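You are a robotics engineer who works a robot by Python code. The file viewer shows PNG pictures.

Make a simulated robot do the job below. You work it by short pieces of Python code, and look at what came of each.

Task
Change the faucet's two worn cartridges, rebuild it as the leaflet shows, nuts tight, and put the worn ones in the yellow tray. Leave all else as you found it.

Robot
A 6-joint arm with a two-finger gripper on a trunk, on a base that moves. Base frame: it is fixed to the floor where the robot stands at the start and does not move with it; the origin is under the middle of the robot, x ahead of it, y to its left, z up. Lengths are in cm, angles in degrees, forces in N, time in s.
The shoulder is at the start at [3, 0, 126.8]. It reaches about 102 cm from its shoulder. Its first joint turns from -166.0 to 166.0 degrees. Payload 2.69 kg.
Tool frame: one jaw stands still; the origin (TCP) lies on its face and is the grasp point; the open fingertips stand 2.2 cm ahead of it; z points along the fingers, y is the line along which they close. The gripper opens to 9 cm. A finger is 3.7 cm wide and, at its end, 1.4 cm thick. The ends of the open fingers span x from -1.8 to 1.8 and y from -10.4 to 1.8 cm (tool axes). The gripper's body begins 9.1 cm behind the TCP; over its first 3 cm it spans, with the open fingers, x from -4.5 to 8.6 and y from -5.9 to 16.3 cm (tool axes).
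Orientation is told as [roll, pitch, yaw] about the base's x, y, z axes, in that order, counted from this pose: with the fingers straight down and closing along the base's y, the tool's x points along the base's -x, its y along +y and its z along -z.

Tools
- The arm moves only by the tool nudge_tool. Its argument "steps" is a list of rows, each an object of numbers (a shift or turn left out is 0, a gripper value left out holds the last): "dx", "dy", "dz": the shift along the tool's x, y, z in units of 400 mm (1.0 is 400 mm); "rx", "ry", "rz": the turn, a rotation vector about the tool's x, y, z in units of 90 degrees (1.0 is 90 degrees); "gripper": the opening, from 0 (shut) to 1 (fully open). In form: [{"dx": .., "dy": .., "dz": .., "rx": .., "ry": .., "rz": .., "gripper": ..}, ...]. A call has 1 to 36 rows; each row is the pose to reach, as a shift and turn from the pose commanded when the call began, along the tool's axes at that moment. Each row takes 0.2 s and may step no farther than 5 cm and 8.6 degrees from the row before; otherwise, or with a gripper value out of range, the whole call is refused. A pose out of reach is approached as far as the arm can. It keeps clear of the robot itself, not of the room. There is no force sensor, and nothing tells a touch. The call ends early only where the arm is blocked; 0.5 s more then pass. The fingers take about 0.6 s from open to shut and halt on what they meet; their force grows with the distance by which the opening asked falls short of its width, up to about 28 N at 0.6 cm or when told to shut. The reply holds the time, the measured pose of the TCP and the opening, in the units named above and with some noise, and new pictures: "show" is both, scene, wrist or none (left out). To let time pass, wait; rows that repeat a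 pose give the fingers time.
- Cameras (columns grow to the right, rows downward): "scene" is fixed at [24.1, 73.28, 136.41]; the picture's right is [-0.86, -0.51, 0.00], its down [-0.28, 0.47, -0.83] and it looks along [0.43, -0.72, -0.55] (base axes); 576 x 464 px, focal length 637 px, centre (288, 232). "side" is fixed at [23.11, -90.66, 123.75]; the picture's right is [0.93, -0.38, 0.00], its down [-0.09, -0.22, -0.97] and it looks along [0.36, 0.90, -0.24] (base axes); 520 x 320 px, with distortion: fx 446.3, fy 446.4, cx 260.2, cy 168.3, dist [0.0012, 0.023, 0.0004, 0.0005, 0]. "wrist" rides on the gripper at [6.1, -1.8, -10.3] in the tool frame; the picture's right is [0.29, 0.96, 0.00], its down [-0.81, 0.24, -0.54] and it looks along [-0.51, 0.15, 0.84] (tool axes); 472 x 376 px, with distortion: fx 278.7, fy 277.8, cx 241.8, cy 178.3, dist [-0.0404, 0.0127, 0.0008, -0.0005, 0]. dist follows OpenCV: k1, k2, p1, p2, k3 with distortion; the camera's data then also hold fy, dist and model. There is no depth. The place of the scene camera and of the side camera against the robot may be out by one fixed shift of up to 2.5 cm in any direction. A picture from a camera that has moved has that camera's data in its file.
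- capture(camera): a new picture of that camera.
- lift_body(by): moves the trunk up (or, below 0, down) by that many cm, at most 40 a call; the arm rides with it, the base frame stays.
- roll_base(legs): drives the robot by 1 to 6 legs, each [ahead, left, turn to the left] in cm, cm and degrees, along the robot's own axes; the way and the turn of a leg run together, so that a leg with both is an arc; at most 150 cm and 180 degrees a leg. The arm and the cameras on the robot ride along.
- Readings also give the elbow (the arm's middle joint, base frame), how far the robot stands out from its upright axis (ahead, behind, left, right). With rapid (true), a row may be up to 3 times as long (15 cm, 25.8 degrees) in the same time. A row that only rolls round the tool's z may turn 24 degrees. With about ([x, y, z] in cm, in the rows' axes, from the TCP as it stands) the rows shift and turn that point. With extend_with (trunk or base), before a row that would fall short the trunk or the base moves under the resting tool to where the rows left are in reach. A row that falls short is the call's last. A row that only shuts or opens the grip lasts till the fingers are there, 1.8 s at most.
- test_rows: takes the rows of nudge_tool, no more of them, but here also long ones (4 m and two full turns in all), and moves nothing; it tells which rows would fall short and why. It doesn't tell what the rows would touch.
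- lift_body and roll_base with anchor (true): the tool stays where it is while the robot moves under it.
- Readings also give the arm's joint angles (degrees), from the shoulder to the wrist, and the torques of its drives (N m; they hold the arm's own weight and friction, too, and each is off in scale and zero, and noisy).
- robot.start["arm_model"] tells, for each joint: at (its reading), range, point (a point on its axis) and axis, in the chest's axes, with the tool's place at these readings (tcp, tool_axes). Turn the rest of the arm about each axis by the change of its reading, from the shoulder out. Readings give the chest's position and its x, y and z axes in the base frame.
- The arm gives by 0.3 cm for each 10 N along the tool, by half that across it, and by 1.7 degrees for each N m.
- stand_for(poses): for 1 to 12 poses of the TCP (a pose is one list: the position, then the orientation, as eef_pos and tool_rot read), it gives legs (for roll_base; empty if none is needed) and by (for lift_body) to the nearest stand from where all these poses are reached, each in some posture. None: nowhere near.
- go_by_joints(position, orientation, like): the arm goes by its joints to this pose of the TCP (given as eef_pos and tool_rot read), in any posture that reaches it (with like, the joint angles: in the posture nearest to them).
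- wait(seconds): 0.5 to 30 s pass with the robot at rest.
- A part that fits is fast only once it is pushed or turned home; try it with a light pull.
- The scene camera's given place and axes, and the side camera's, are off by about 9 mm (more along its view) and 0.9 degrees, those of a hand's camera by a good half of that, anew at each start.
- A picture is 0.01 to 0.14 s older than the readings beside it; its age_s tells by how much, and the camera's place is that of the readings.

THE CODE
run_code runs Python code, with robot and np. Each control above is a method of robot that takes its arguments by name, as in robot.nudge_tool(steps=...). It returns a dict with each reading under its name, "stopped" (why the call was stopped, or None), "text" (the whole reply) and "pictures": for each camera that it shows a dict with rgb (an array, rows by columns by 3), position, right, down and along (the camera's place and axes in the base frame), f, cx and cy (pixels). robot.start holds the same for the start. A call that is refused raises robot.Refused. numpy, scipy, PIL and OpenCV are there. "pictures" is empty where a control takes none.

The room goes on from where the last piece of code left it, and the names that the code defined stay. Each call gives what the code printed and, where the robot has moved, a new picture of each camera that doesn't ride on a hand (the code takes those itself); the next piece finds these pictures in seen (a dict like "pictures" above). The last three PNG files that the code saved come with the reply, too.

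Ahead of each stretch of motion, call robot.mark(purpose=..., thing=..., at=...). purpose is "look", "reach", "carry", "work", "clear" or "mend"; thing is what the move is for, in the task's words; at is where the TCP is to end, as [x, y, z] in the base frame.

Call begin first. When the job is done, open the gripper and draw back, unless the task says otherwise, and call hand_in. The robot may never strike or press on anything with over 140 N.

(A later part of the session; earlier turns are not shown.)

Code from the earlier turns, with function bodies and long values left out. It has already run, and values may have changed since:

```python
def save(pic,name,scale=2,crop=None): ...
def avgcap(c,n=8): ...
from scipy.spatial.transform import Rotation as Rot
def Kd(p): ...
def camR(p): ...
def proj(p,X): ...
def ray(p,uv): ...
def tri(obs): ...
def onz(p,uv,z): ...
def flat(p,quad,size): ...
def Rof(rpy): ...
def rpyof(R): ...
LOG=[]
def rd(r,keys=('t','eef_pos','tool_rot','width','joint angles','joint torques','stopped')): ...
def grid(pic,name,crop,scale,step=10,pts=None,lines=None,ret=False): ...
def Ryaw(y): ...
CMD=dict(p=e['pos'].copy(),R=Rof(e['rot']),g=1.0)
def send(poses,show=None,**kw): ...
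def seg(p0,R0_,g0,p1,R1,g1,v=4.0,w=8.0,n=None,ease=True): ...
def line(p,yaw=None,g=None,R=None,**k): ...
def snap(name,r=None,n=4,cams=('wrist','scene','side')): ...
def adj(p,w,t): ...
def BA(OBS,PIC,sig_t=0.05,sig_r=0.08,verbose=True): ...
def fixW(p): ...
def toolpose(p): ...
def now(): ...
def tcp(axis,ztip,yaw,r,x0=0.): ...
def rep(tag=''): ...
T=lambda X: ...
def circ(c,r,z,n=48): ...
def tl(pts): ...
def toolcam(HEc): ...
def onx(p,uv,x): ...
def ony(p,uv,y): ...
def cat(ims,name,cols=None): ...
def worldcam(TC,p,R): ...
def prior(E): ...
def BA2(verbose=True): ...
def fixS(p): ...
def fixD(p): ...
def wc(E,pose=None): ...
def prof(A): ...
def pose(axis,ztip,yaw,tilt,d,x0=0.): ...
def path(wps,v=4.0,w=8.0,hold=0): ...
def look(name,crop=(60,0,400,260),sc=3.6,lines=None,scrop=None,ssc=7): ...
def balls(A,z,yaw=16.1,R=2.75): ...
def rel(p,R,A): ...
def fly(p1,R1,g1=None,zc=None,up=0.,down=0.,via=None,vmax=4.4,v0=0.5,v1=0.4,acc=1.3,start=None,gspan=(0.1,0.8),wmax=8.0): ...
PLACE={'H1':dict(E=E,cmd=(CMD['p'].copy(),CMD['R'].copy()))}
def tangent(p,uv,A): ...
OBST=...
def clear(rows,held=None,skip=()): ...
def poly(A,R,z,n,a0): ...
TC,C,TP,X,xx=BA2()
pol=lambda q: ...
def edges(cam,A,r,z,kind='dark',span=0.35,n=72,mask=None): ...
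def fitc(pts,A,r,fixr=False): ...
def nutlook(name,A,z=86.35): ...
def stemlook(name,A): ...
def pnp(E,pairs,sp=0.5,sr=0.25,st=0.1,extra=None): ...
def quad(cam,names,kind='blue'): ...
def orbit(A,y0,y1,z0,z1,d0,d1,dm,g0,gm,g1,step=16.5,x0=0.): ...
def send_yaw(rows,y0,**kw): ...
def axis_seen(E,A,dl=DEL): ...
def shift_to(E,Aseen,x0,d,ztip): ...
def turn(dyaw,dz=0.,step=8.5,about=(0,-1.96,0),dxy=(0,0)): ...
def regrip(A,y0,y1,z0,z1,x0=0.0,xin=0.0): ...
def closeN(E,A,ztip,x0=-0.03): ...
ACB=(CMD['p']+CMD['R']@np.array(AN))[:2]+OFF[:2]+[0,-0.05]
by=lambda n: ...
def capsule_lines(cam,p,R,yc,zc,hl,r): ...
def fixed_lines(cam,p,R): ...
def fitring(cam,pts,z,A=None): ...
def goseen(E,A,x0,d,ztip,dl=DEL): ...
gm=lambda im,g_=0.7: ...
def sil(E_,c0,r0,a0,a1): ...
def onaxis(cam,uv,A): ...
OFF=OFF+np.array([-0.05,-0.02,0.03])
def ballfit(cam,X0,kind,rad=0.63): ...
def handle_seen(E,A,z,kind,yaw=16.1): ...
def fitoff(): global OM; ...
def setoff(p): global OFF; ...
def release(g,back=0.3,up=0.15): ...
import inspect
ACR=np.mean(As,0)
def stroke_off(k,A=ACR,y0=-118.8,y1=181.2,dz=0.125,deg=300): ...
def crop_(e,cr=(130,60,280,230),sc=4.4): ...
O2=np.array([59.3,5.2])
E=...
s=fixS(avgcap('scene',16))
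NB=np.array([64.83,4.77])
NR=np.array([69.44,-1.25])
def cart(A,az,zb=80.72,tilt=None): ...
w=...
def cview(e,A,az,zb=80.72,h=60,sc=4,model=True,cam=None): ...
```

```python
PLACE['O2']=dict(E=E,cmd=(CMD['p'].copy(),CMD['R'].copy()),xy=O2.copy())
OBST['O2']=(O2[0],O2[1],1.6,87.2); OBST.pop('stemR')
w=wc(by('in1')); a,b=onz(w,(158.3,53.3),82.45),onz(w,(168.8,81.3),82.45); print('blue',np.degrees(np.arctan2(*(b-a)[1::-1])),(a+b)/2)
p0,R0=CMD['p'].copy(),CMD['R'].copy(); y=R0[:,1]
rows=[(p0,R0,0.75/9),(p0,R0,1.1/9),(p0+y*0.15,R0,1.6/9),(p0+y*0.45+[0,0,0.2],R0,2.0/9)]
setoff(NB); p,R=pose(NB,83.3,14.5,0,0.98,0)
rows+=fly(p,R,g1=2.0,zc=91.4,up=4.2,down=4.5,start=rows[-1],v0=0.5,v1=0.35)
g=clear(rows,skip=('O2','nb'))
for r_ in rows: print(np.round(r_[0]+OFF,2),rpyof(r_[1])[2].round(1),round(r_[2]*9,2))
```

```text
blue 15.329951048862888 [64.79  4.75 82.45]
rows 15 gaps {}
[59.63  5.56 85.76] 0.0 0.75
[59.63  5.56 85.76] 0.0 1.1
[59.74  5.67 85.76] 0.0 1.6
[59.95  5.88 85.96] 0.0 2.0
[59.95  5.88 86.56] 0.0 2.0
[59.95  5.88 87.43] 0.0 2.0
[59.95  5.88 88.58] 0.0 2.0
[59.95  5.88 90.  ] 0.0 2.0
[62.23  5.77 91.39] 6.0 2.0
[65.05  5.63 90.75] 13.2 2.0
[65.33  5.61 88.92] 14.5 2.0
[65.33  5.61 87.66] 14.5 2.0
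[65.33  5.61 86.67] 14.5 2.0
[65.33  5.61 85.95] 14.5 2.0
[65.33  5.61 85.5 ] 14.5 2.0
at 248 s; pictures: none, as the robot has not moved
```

```python
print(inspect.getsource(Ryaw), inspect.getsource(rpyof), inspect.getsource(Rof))
R0=np.diag([-1.,1.,-1.])
print(rpyof(CMD['R']), rel(*prior(by('gripCR')),ACR))
pa,Ra=CMD['p'].copy(),CMD['R'].copy(); y=Ra[:,1]
rows=[(pa,Ra,0.75/9),(pa,Ra,1.1/9),(pa+y*0.15,Ra,1.6/9),(pa+y*0.45+[0,0,0.2],Ra,2.0/9)]
setoff(NB); p,R=pose(NB,83.3,15,0,0.98,0)
rows+=fly(p,R,g1=2.0,zc=91.4,up=4.2,down=4.5,start=rows[-1],v0=0.5,v1=0.35)
g=clear(rows,skip=('O2','nb'))
for r_ in rows: print(np.round(r_[0]+OFF,2),rpyof(r_[1])[2].round(1),round(r_[2]*9,2))
```

```text
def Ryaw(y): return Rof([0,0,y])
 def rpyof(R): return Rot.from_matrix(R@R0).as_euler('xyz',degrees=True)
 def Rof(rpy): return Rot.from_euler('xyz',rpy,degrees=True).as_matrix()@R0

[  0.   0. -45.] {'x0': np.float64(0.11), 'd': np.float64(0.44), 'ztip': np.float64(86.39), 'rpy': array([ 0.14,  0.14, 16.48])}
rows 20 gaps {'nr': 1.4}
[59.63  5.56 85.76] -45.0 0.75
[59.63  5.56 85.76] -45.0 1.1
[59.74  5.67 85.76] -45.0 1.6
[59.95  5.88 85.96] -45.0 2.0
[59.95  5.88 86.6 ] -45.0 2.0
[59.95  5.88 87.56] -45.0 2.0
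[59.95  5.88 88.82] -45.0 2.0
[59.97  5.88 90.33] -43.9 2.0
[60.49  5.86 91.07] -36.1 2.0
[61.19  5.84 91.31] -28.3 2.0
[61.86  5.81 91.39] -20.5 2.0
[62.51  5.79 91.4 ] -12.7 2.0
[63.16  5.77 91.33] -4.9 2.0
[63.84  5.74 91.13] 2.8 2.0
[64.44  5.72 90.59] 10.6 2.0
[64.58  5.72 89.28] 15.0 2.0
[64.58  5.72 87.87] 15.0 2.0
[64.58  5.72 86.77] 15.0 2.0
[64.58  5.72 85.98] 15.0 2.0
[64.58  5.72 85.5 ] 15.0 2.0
at 248 s; pictures: none, as the robot has not moved
```

```python
robot.mark(purpose='clear',thing='worn hot cartridge',at=list(map(float,rows[7][0]+OFF)))
send(rows[:4]); rest=rows[4:]
E=look('O2free')
cat([crop_(by(n),(130,40,290,230),4.5) for n in ('O1free','O2free')],'a.png',cols=2)
```

```text
O2free t 250.0 tool [59.81  5.92 85.9 ] [ -0.06   0.05 -45.15] cmd+off [59.95  5.88 85.96] [  0.   0. -45.] d [-0.14  0.04 -0.06] w 1.96 tq [-0.25, -30.97, -0.16, -3.5, -0.09, -0.42, -0.22]
at 250 s; pictures: scene, side, b.png, a.png
```

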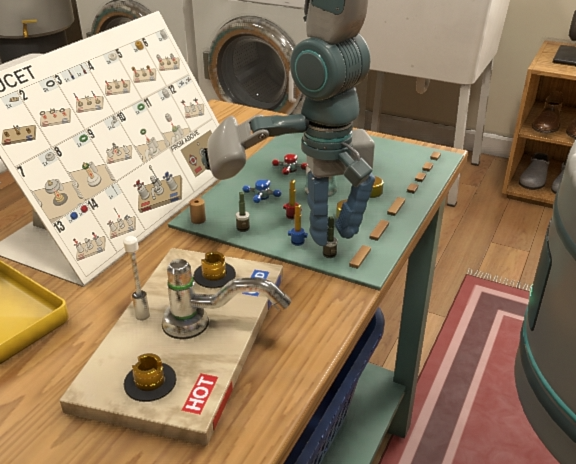

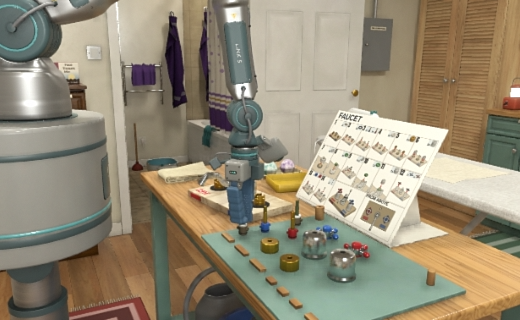

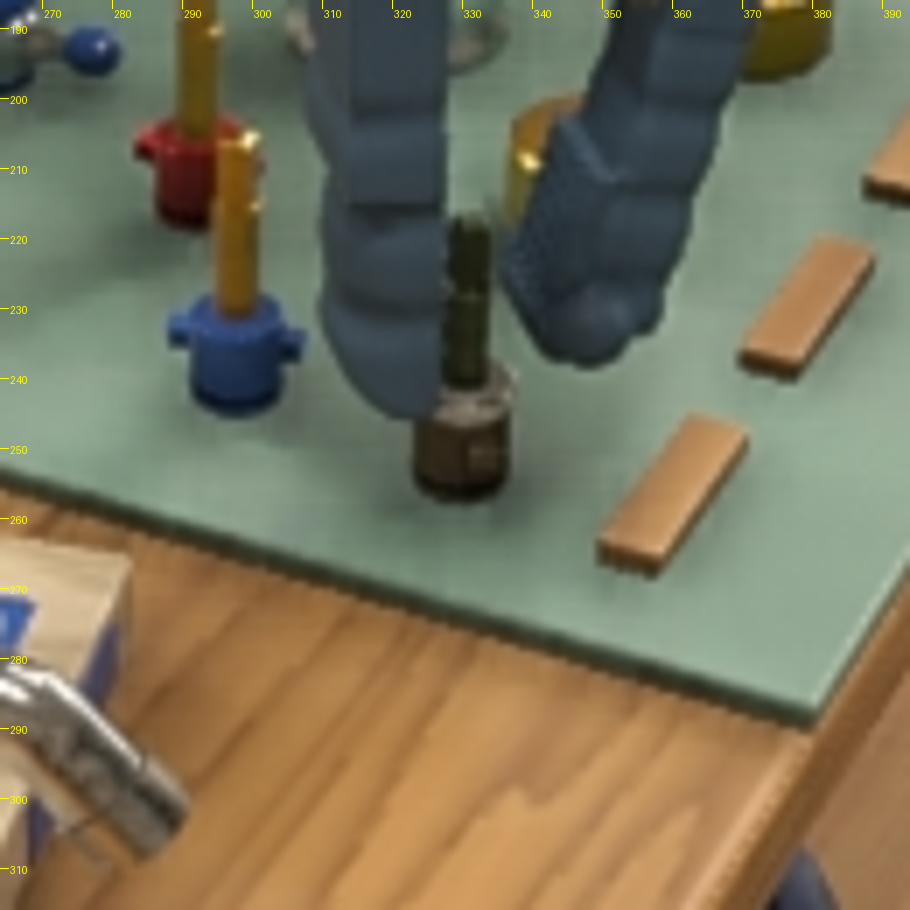

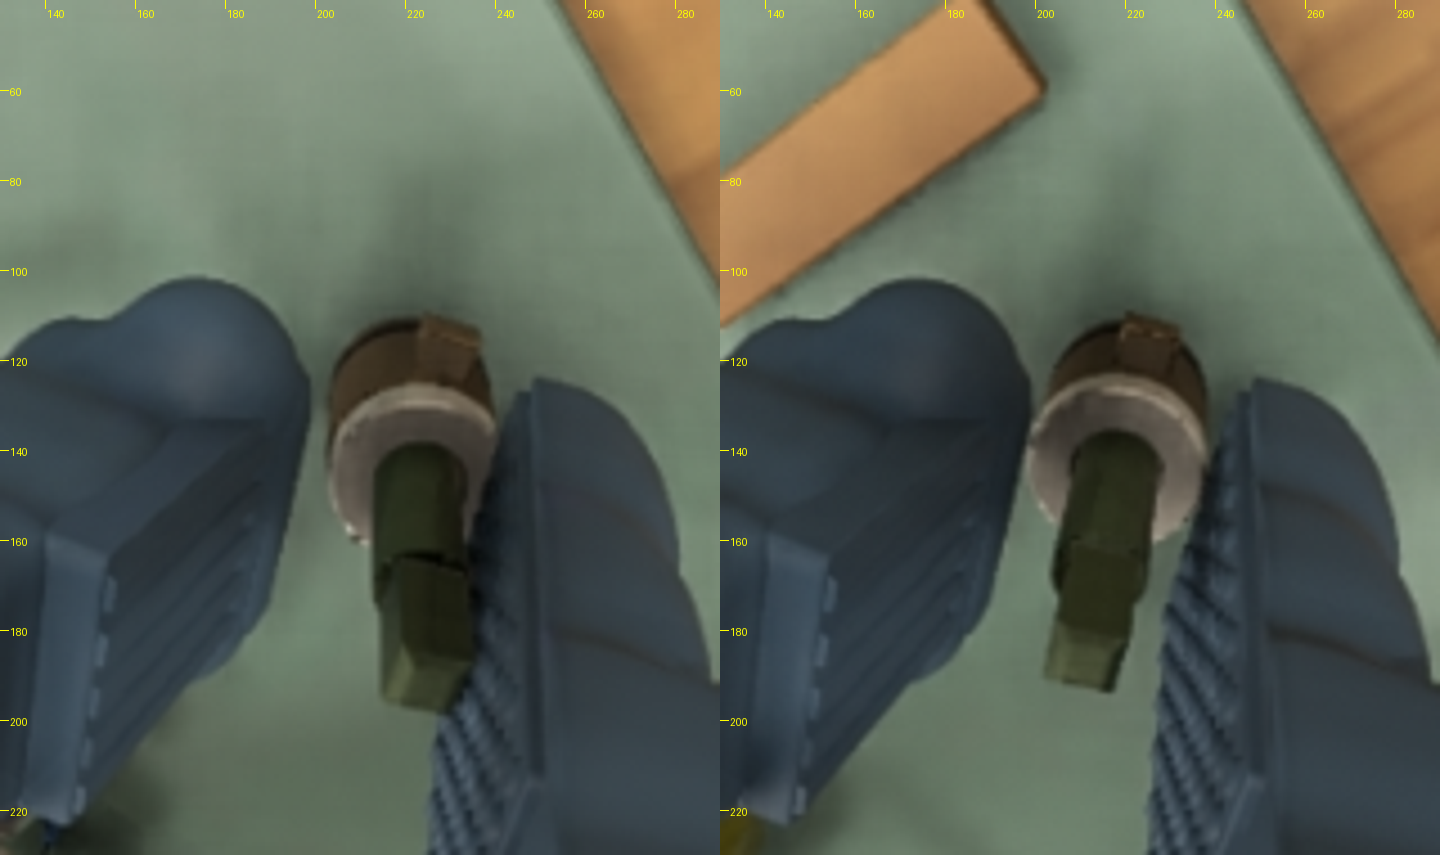

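```python
robot.mark(purpose='reach',thing='new blue cartridge',at=list(map(float,p)))
send(rest)
E=look('preNB',crop=(130,40,310,230),sc=5,lines=cart(NB,15)); print(rel(*prior(E),NB))
```

```text
preNB t 253.5 tool [64.45  5.76 85.44] [ 0.18  0.31 15.14] cmd+off [64.58  5.72 85.5 ] [ 0.  0. 15.] d [-0.12  0.04 -0.06] w 1.96 tq [-1.15, -32.18, -0.19, -4.25, 0.04, -0.37, -0.24]
{'x0': np.float64(-0.12), 'd': np.float64(1.06), 'ztip': np.float64(83.24), 'rpy': array([ 0.18,  0.31, 15.14])}
at 254 s; pictures: scene, side, a.png, b.png
```

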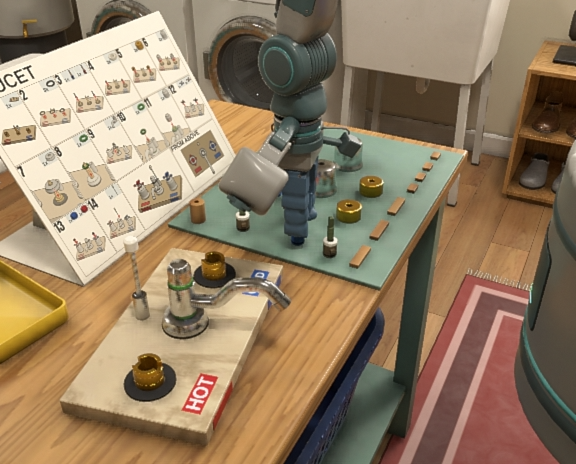

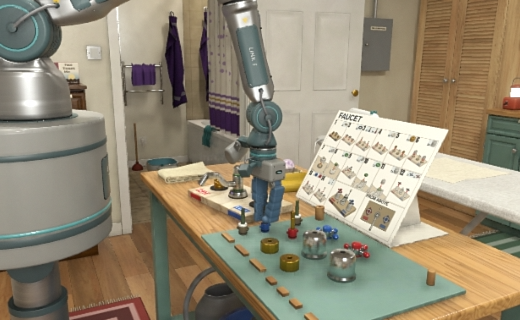

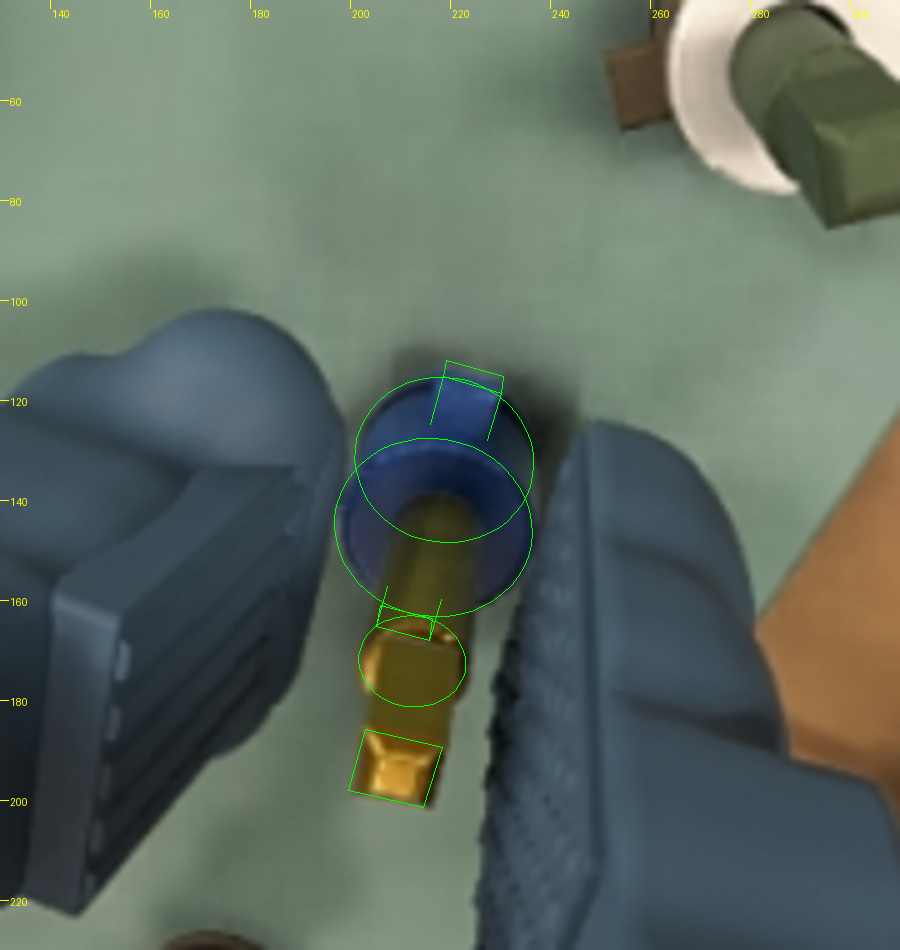

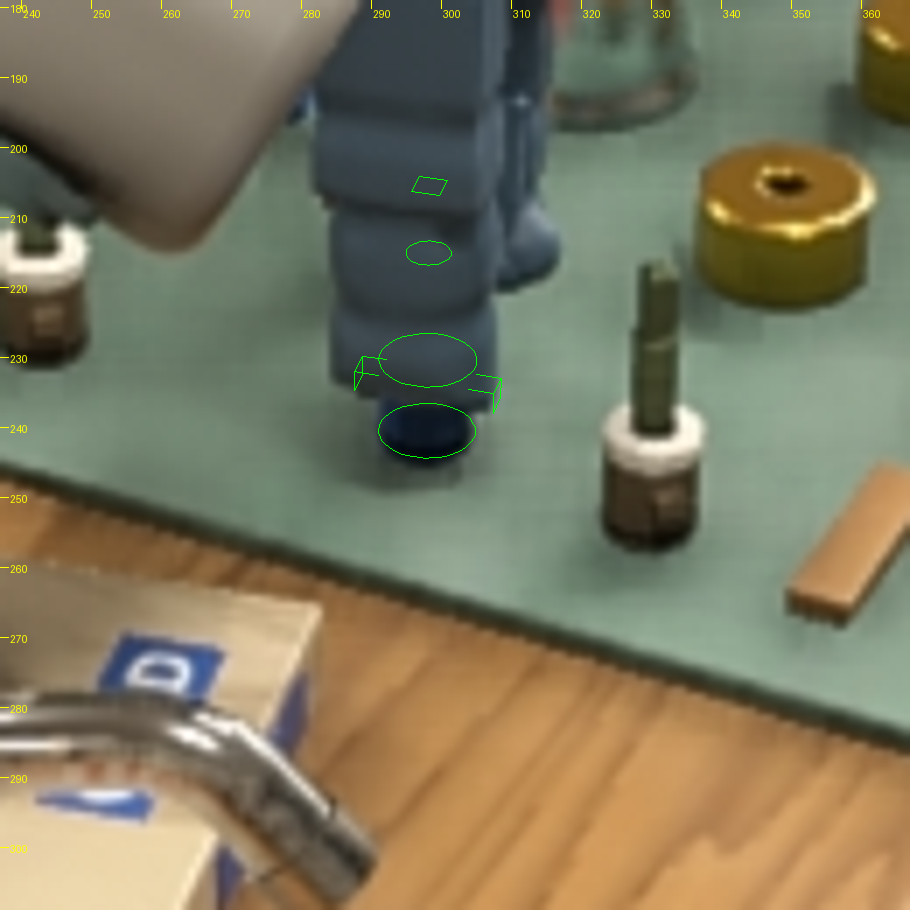

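```python
R=CMD['R']; pa=CMD['p'].copy(); dv=R@np.array([0.13,-0.45,0.05]); p1=pa+dv; print(dv)
send([(pa+dv*0.6,R,1.7/9),(p1,R,1.4/9),(p1,R,1.05/9),(p1,R,0.4/9),(p1,R,0.4/9)])
E=look('gripNB',crop=(130,40,310,230),sc=5); print(rel(*prior(E),NB))
cat([crop_(by(n),(130,40,290,230),4.5) for n in ('O2down','gripNB')],'a.png',cols=2)
```

```text
[-0.01 -0.47 -0.05]
gripNB t 255.3 tool [64.54  5.25 85.38] [ 0.13  0.06 15.23] cmd+off [64.57  5.25 85.45] [ 0.  0. 15.] d [-0.03  0.   -0.07] w 0.85 tq [-0.41, -31.91, 0.18, -3.23, -0.12, -0.22, -0.22]
{'x0': np.float64(-0.16), 'd': np.float64(0.55), 'ztip': np.float64(83.18), 'rpy': array([ 0.13,  0.06, 15.23])}
at 255 s; pictures: scene, side, b.png, a.png
```

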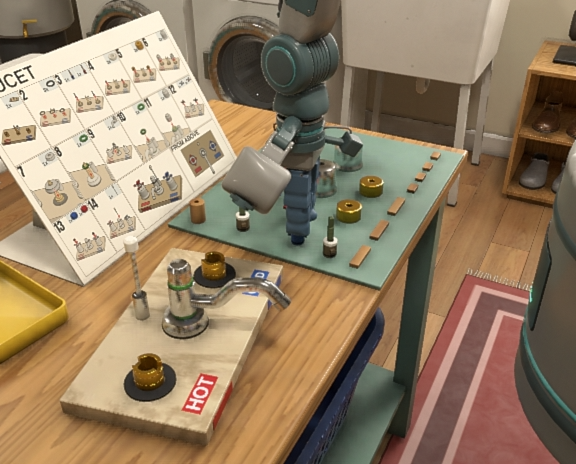

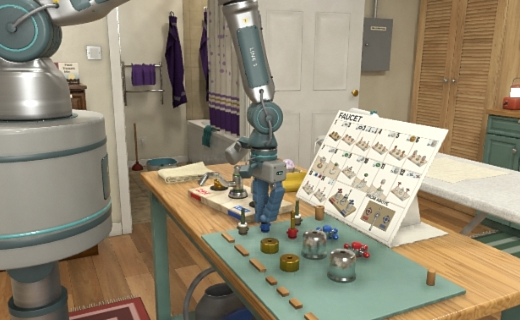

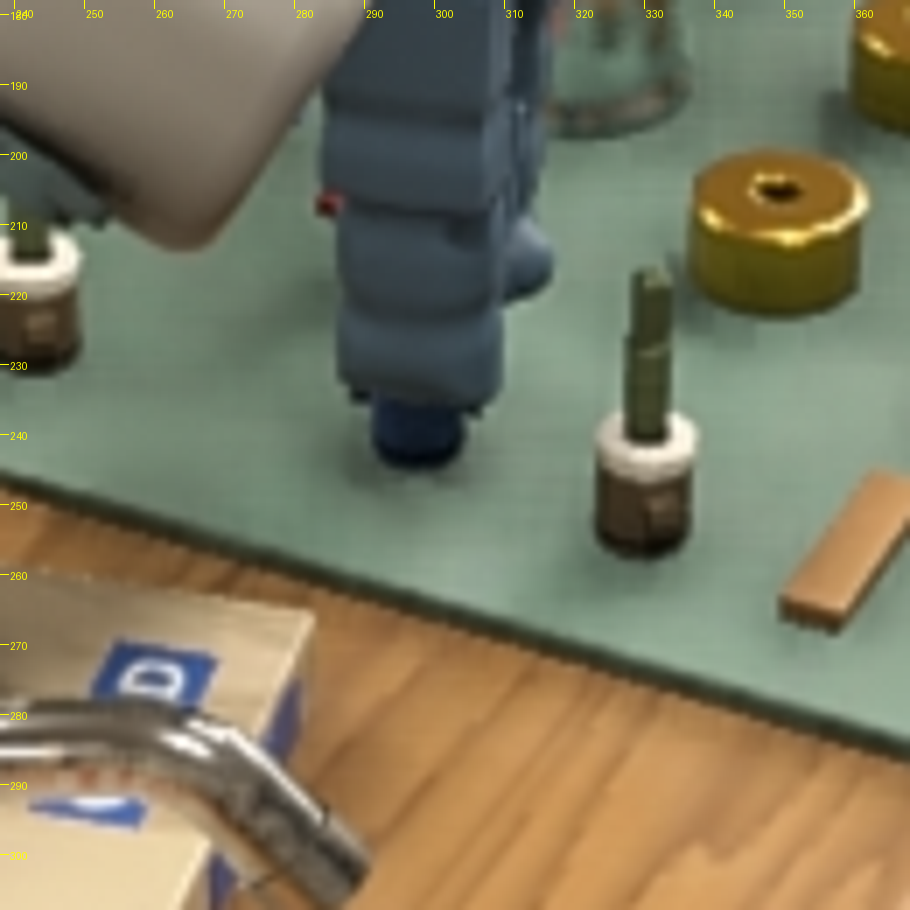

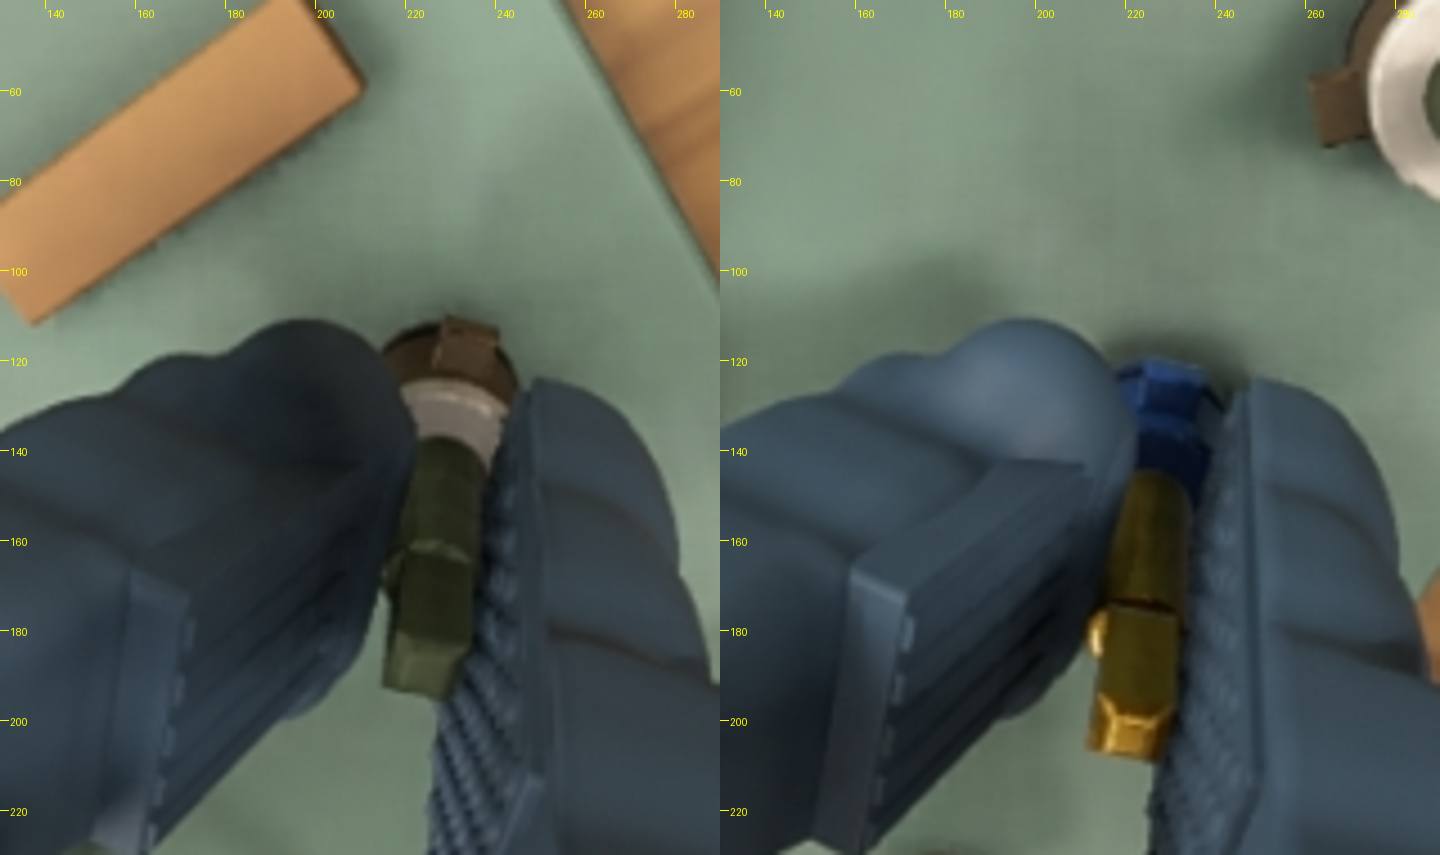

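```python
def cartT(x,y,ztop,az,tx=0,ty=0):
    """cartridge in tool axes; ztop: tool z of the stem's top"""
    L=cart((0,0),az,0.); Rr=Rot.from_euler('xy',[tx,ty],degrees=True).as_matrix(); out=[]
    for l in L:
        q=(l-[0,0,4.0])@Rr.T; q=q*[-1,1,-1]+[x,y,ztop+2.48]; out.append(q)
    return out
def cart(A,az,zb=80.72):
    Rz=Rot.from_euler('z',az,degrees=True).as_matrix(); o=np.array([A[0],A[1],zb]); L=[circ((0,0),1.0,0.3),circ((0,0),1.0,2.13),circ((0,0),0.47,4.83),poly((0,0),0.44,6.42,4,45)]
    for sg in (1,-1):
        L.append(np.array([(sg*1.0,-.3,1.75),(sg*1.5,-.3,1.75),(sg*1.5,.3,1.75),(sg*1.0,.3,1.75)])); L.append(np.array([(sg*1.5,-.3,1.75),(sg*1.5,-.3,1.25),(sg*1.5,.3,1.25),(sg*1.5,.3,1.75)]))
    return [l@Rz.T+o for l in L]
def tview(e,lines=None,cr=(195,105,260,220),sc=8,gain=1.0):
    tc=dict(TC); tc['rgb']=np.clip(255*(e['wrist']['rgb']/255.)**(1/gain),0,255).astype(np.uint8); return grid(tc,None,cr,sc,10,lines=[proj(tc,l) for l in (lines or [])],ret=True)
E['wrist']['rgb']=avgcap('wrist',16)['rgb']
cat([tview(E,gain=1.6),tview(E,cartT(-0.28,-0.52,-1.8,7),gain=1.6),tview(by('O2down'),cartT(0.05,-0.52,-1.4,0),gain=1.6)],'a.png',cols=3)
```

```text
at 255 s; pictures: a.png
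```

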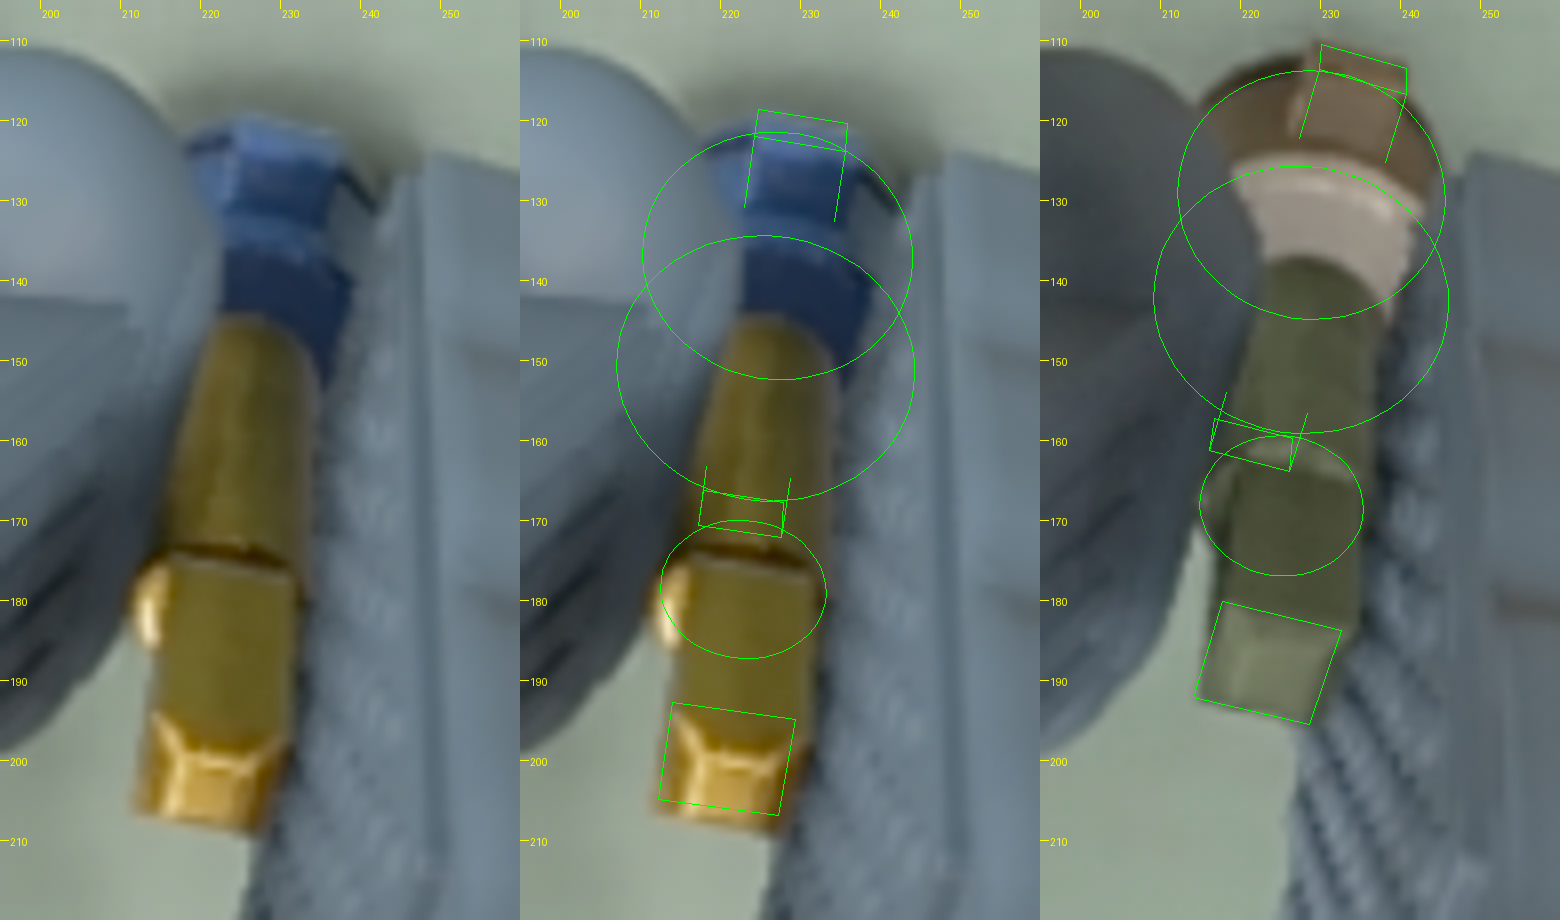

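```python
OBST.pop('nb')
setoff(ACB); p,R=pose(ACB,88.15,9.5,0,0.5,-0.28)
rows=fly(p,R,zc=92.2,up=1.5,down=0.8,v0=0.5,v1=0.35)
g=clear(rows,held=((0,-0.5,4.7),1.6),skip=())
robot.mark(purpose='carry',thing='new blue cartridge',at=list(map(float,pose(ACB,85.95,9.5,0,0.5,-0.28)[0])))
send(rows)
E=look('aboveNB'); print(rel(*prior(E),axis_seen(E,ACB)))
cat([tview(E,cr=(175,60,285,220),sc=6,gain=1.4),tview(E,cartT(-0.28,-0.52,-1.8,7),cr=(175,60,285,220),sc=6,gain=1.4)],'a.png',cols=2)
```

```text
rows 10 gaps {'nr': 2.5, 'valveC': 0.5, 'O2': 1.4}
aboveNB t 258.1 tool [68.94 20.25 90.12] [ 0.02 -0.06  9.85] cmd+off [69.01 20.23 90.35] [0.  0.  9.5] d [-0.07  0.02 -0.23] w 0.85 tq [0.02, -33.68, -0.34, -5.96, 0.03, -0.43, -0.25]
{'x0': np.float64(-0.35), 'd': np.float64(0.63), 'ztip': np.float64(87.92), 'rpy': array([ 0.02, -0.06,  9.85])}
at 258 s; pictures: scene, side, b.png, a.png
```

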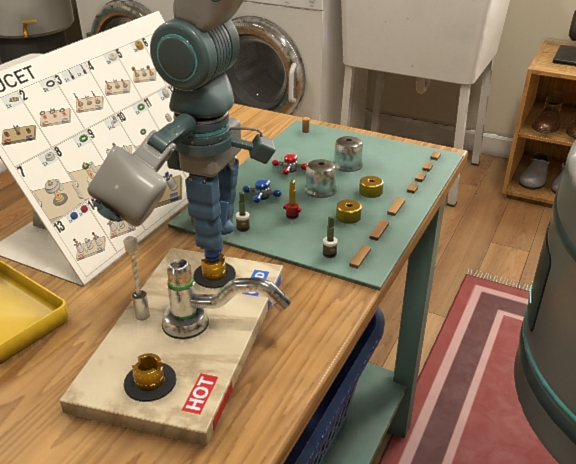

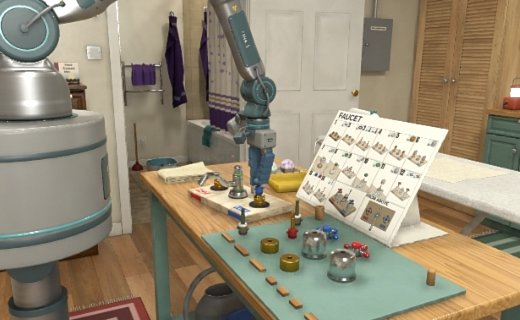

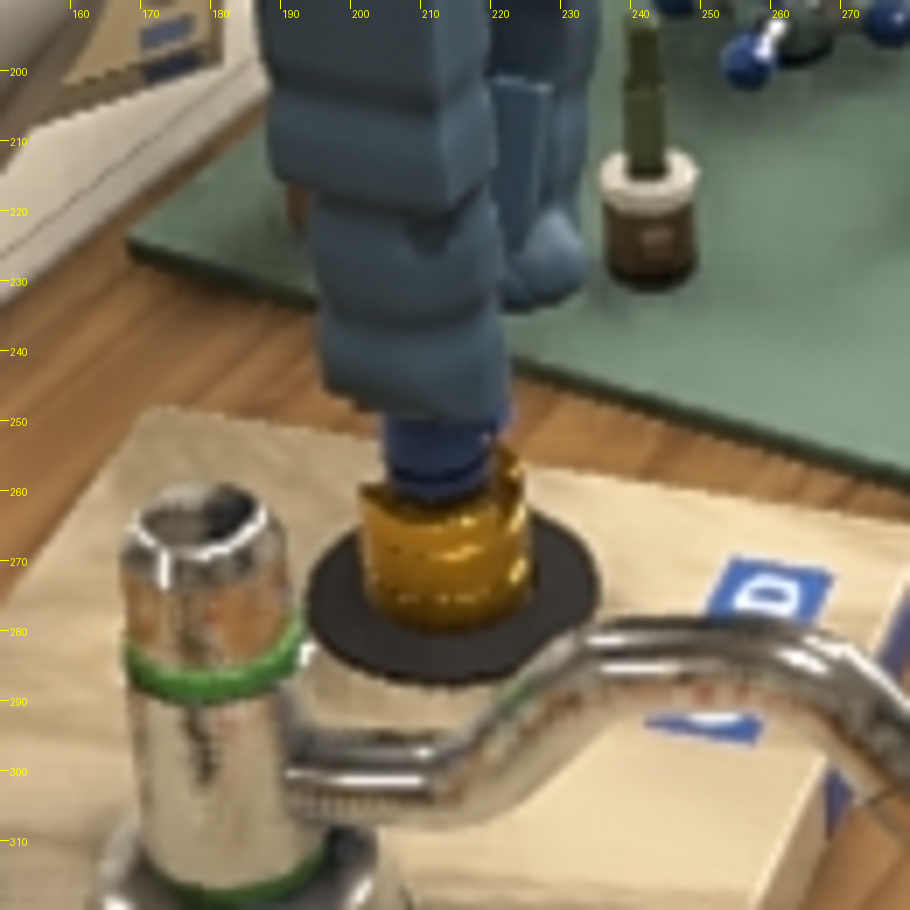

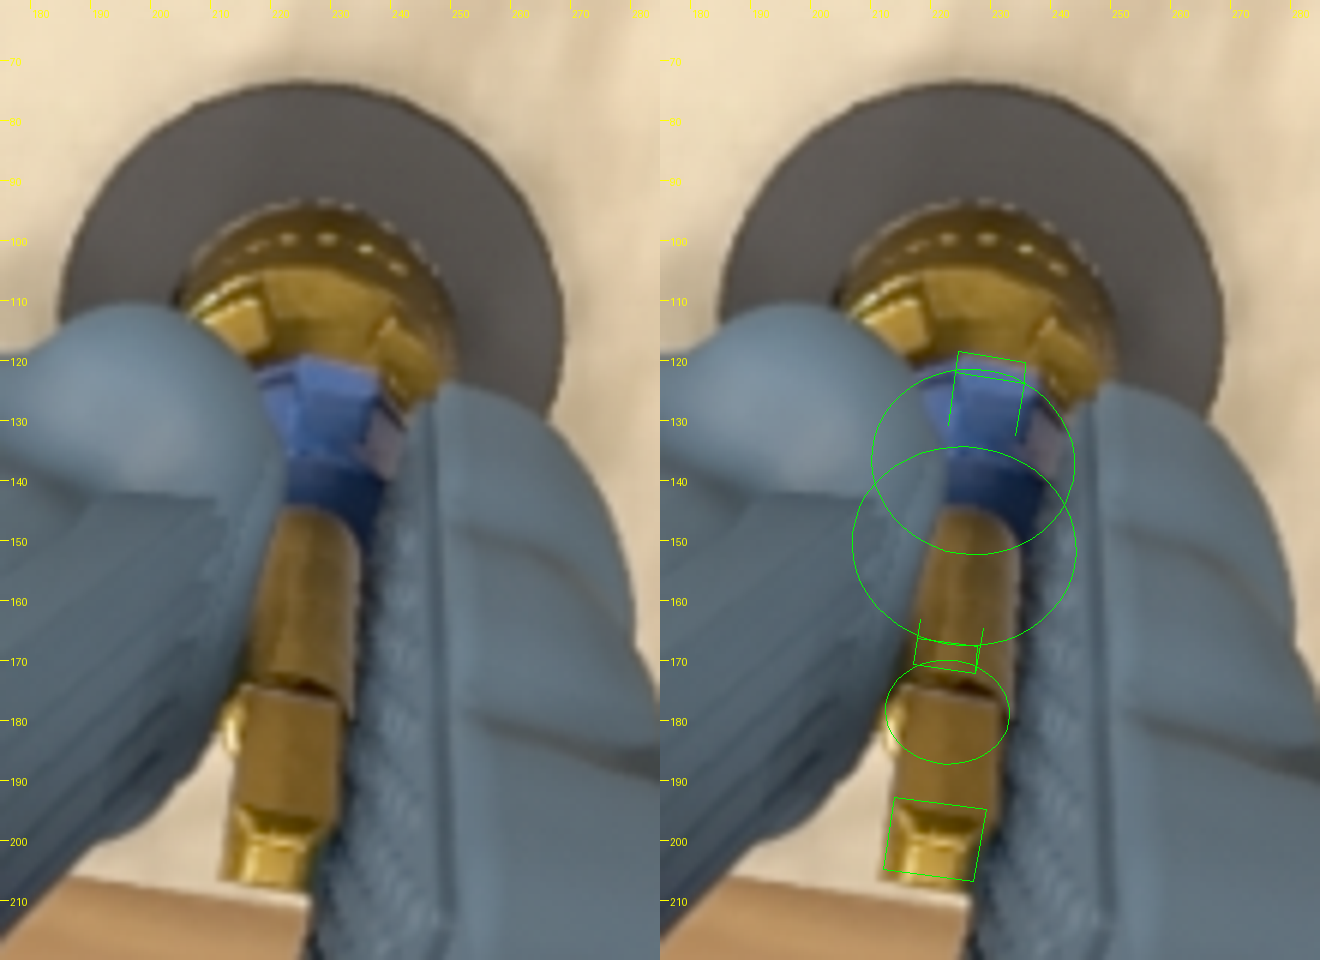

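```python
A_=axis_seen(E,ACB); dv=shift_to(E,A_,-0.27,0.54,87.92); dv[2]=0; print(dv)
pa=CMD['p'].copy(); R=CMD['R']
send([(pa+dv+[0,0,-0.1],R,CMD['g']),(pa+dv+[0,0,-0.45],R,CMD['g']),(pa+dv+[0,0,-0.85],R,CMD['g']),(pa+dv+[0,0,-1.25],R,CMD['g'])])
E=look('inNB'); print(rel(*prior(E),axis_seen(E,ACB)))
cat([tview(E,cr=(175,60,285,220),sc=6,gain=1.4),tview(E,cartT(-0.28,-0.52,-1.8,7),cr=(175,60,285,220),sc=6,gain=1.4)],'a.png',cols=2)
```

```text
[ 0.09 -0.07  0.  ]
inNB t 259.2 tool [69.05 20.12 88.93] [0.08 0.16 9.85] cmd+off [69.11 20.16 89.1 ] [0.  0.  9.5] d [-0.05 -0.04 -0.17] w 0.85 tq [-0.05, -34.59, -0.29, -5.3, 0.0, -0.56, -0.19]
{'x0': np.float64(-0.26), 'd': np.float64(0.52), 'ztip': np.float64(86.73), 'rpy': array([0.08, 0.16, 9.85])}
at 259 s; pictures: scene, side, b.png, a.png
```

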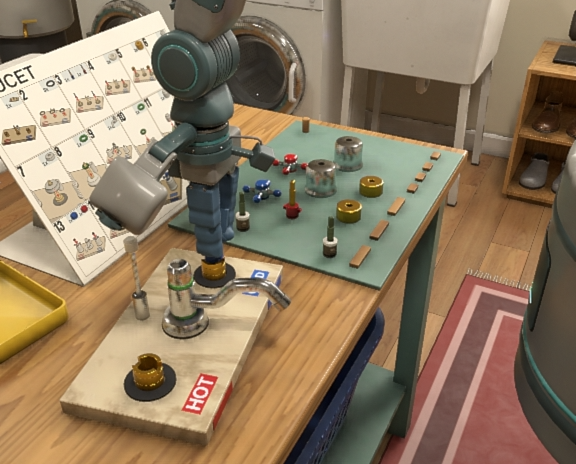

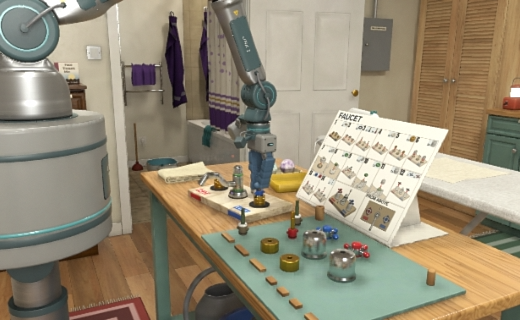

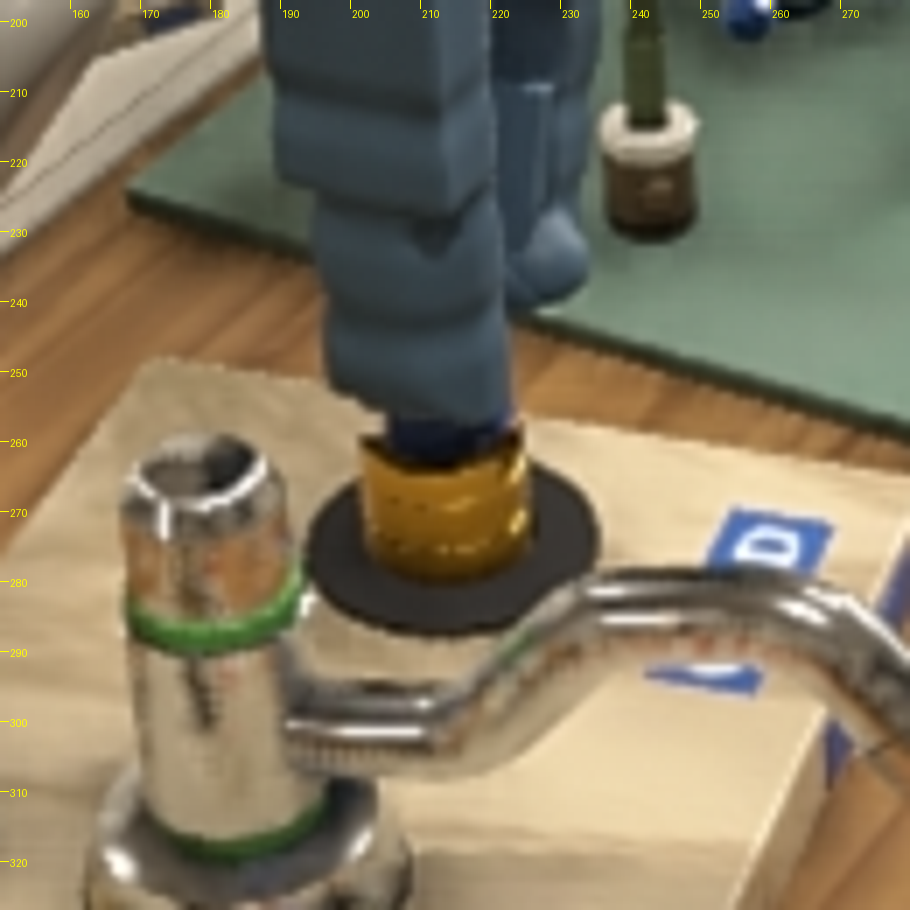

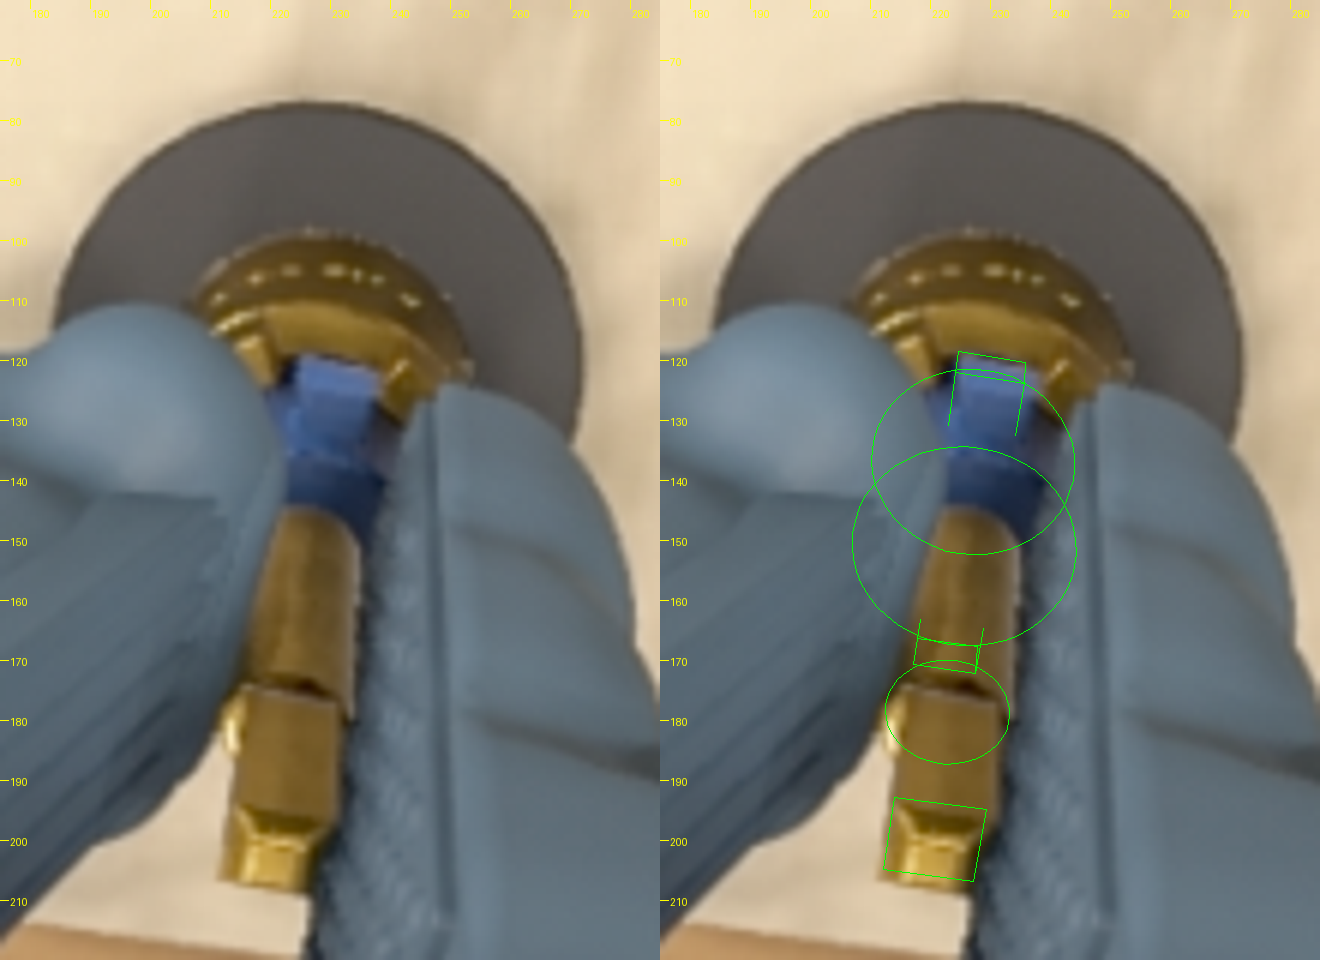

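```python
pa=CMD['p'].copy(); R=CMD['R']
robot.mark(purpose='work',thing='new blue cartridge',at=list(map(float,pa+OFF+[0,0,-1.0])))
send([(pa+[0,0,-z],R,CMD['g']) for z in (0.35,0.7,1.0,1.2)])
E=look('homeNB'); print(rel(*prior(E),axis_seen(E,ACB)))
cat([tview(E,cartT(-0.28,-0.52,-1.8,7),cr=(175,60,285,220),sc=6,gain=1.4),tview(by('gripC'),cr=(175,60,285,220),sc=6,gain=1.4)],'a.png',cols=2)
```

```text
homeNB t 260.2 tool [68.97 20.23 88.16] [0.19 0.22 9.92] cmd+off [69.11 20.16 87.9 ] [0.  0.  9.5] d [-0.14  0.07  0.26] w 0.85 tq [-1.0, -29.8, -0.43, -5.42, -0.02, -0.63, -0.19]
{'x0': np.float64(-0.31), 'd': np.float64(0.53), 'ztip': np.float64(85.96), 'rpy': array([0.19, 0.22, 9.92])}
at 260 s; pictures: scene, side, b.png, a.png
```

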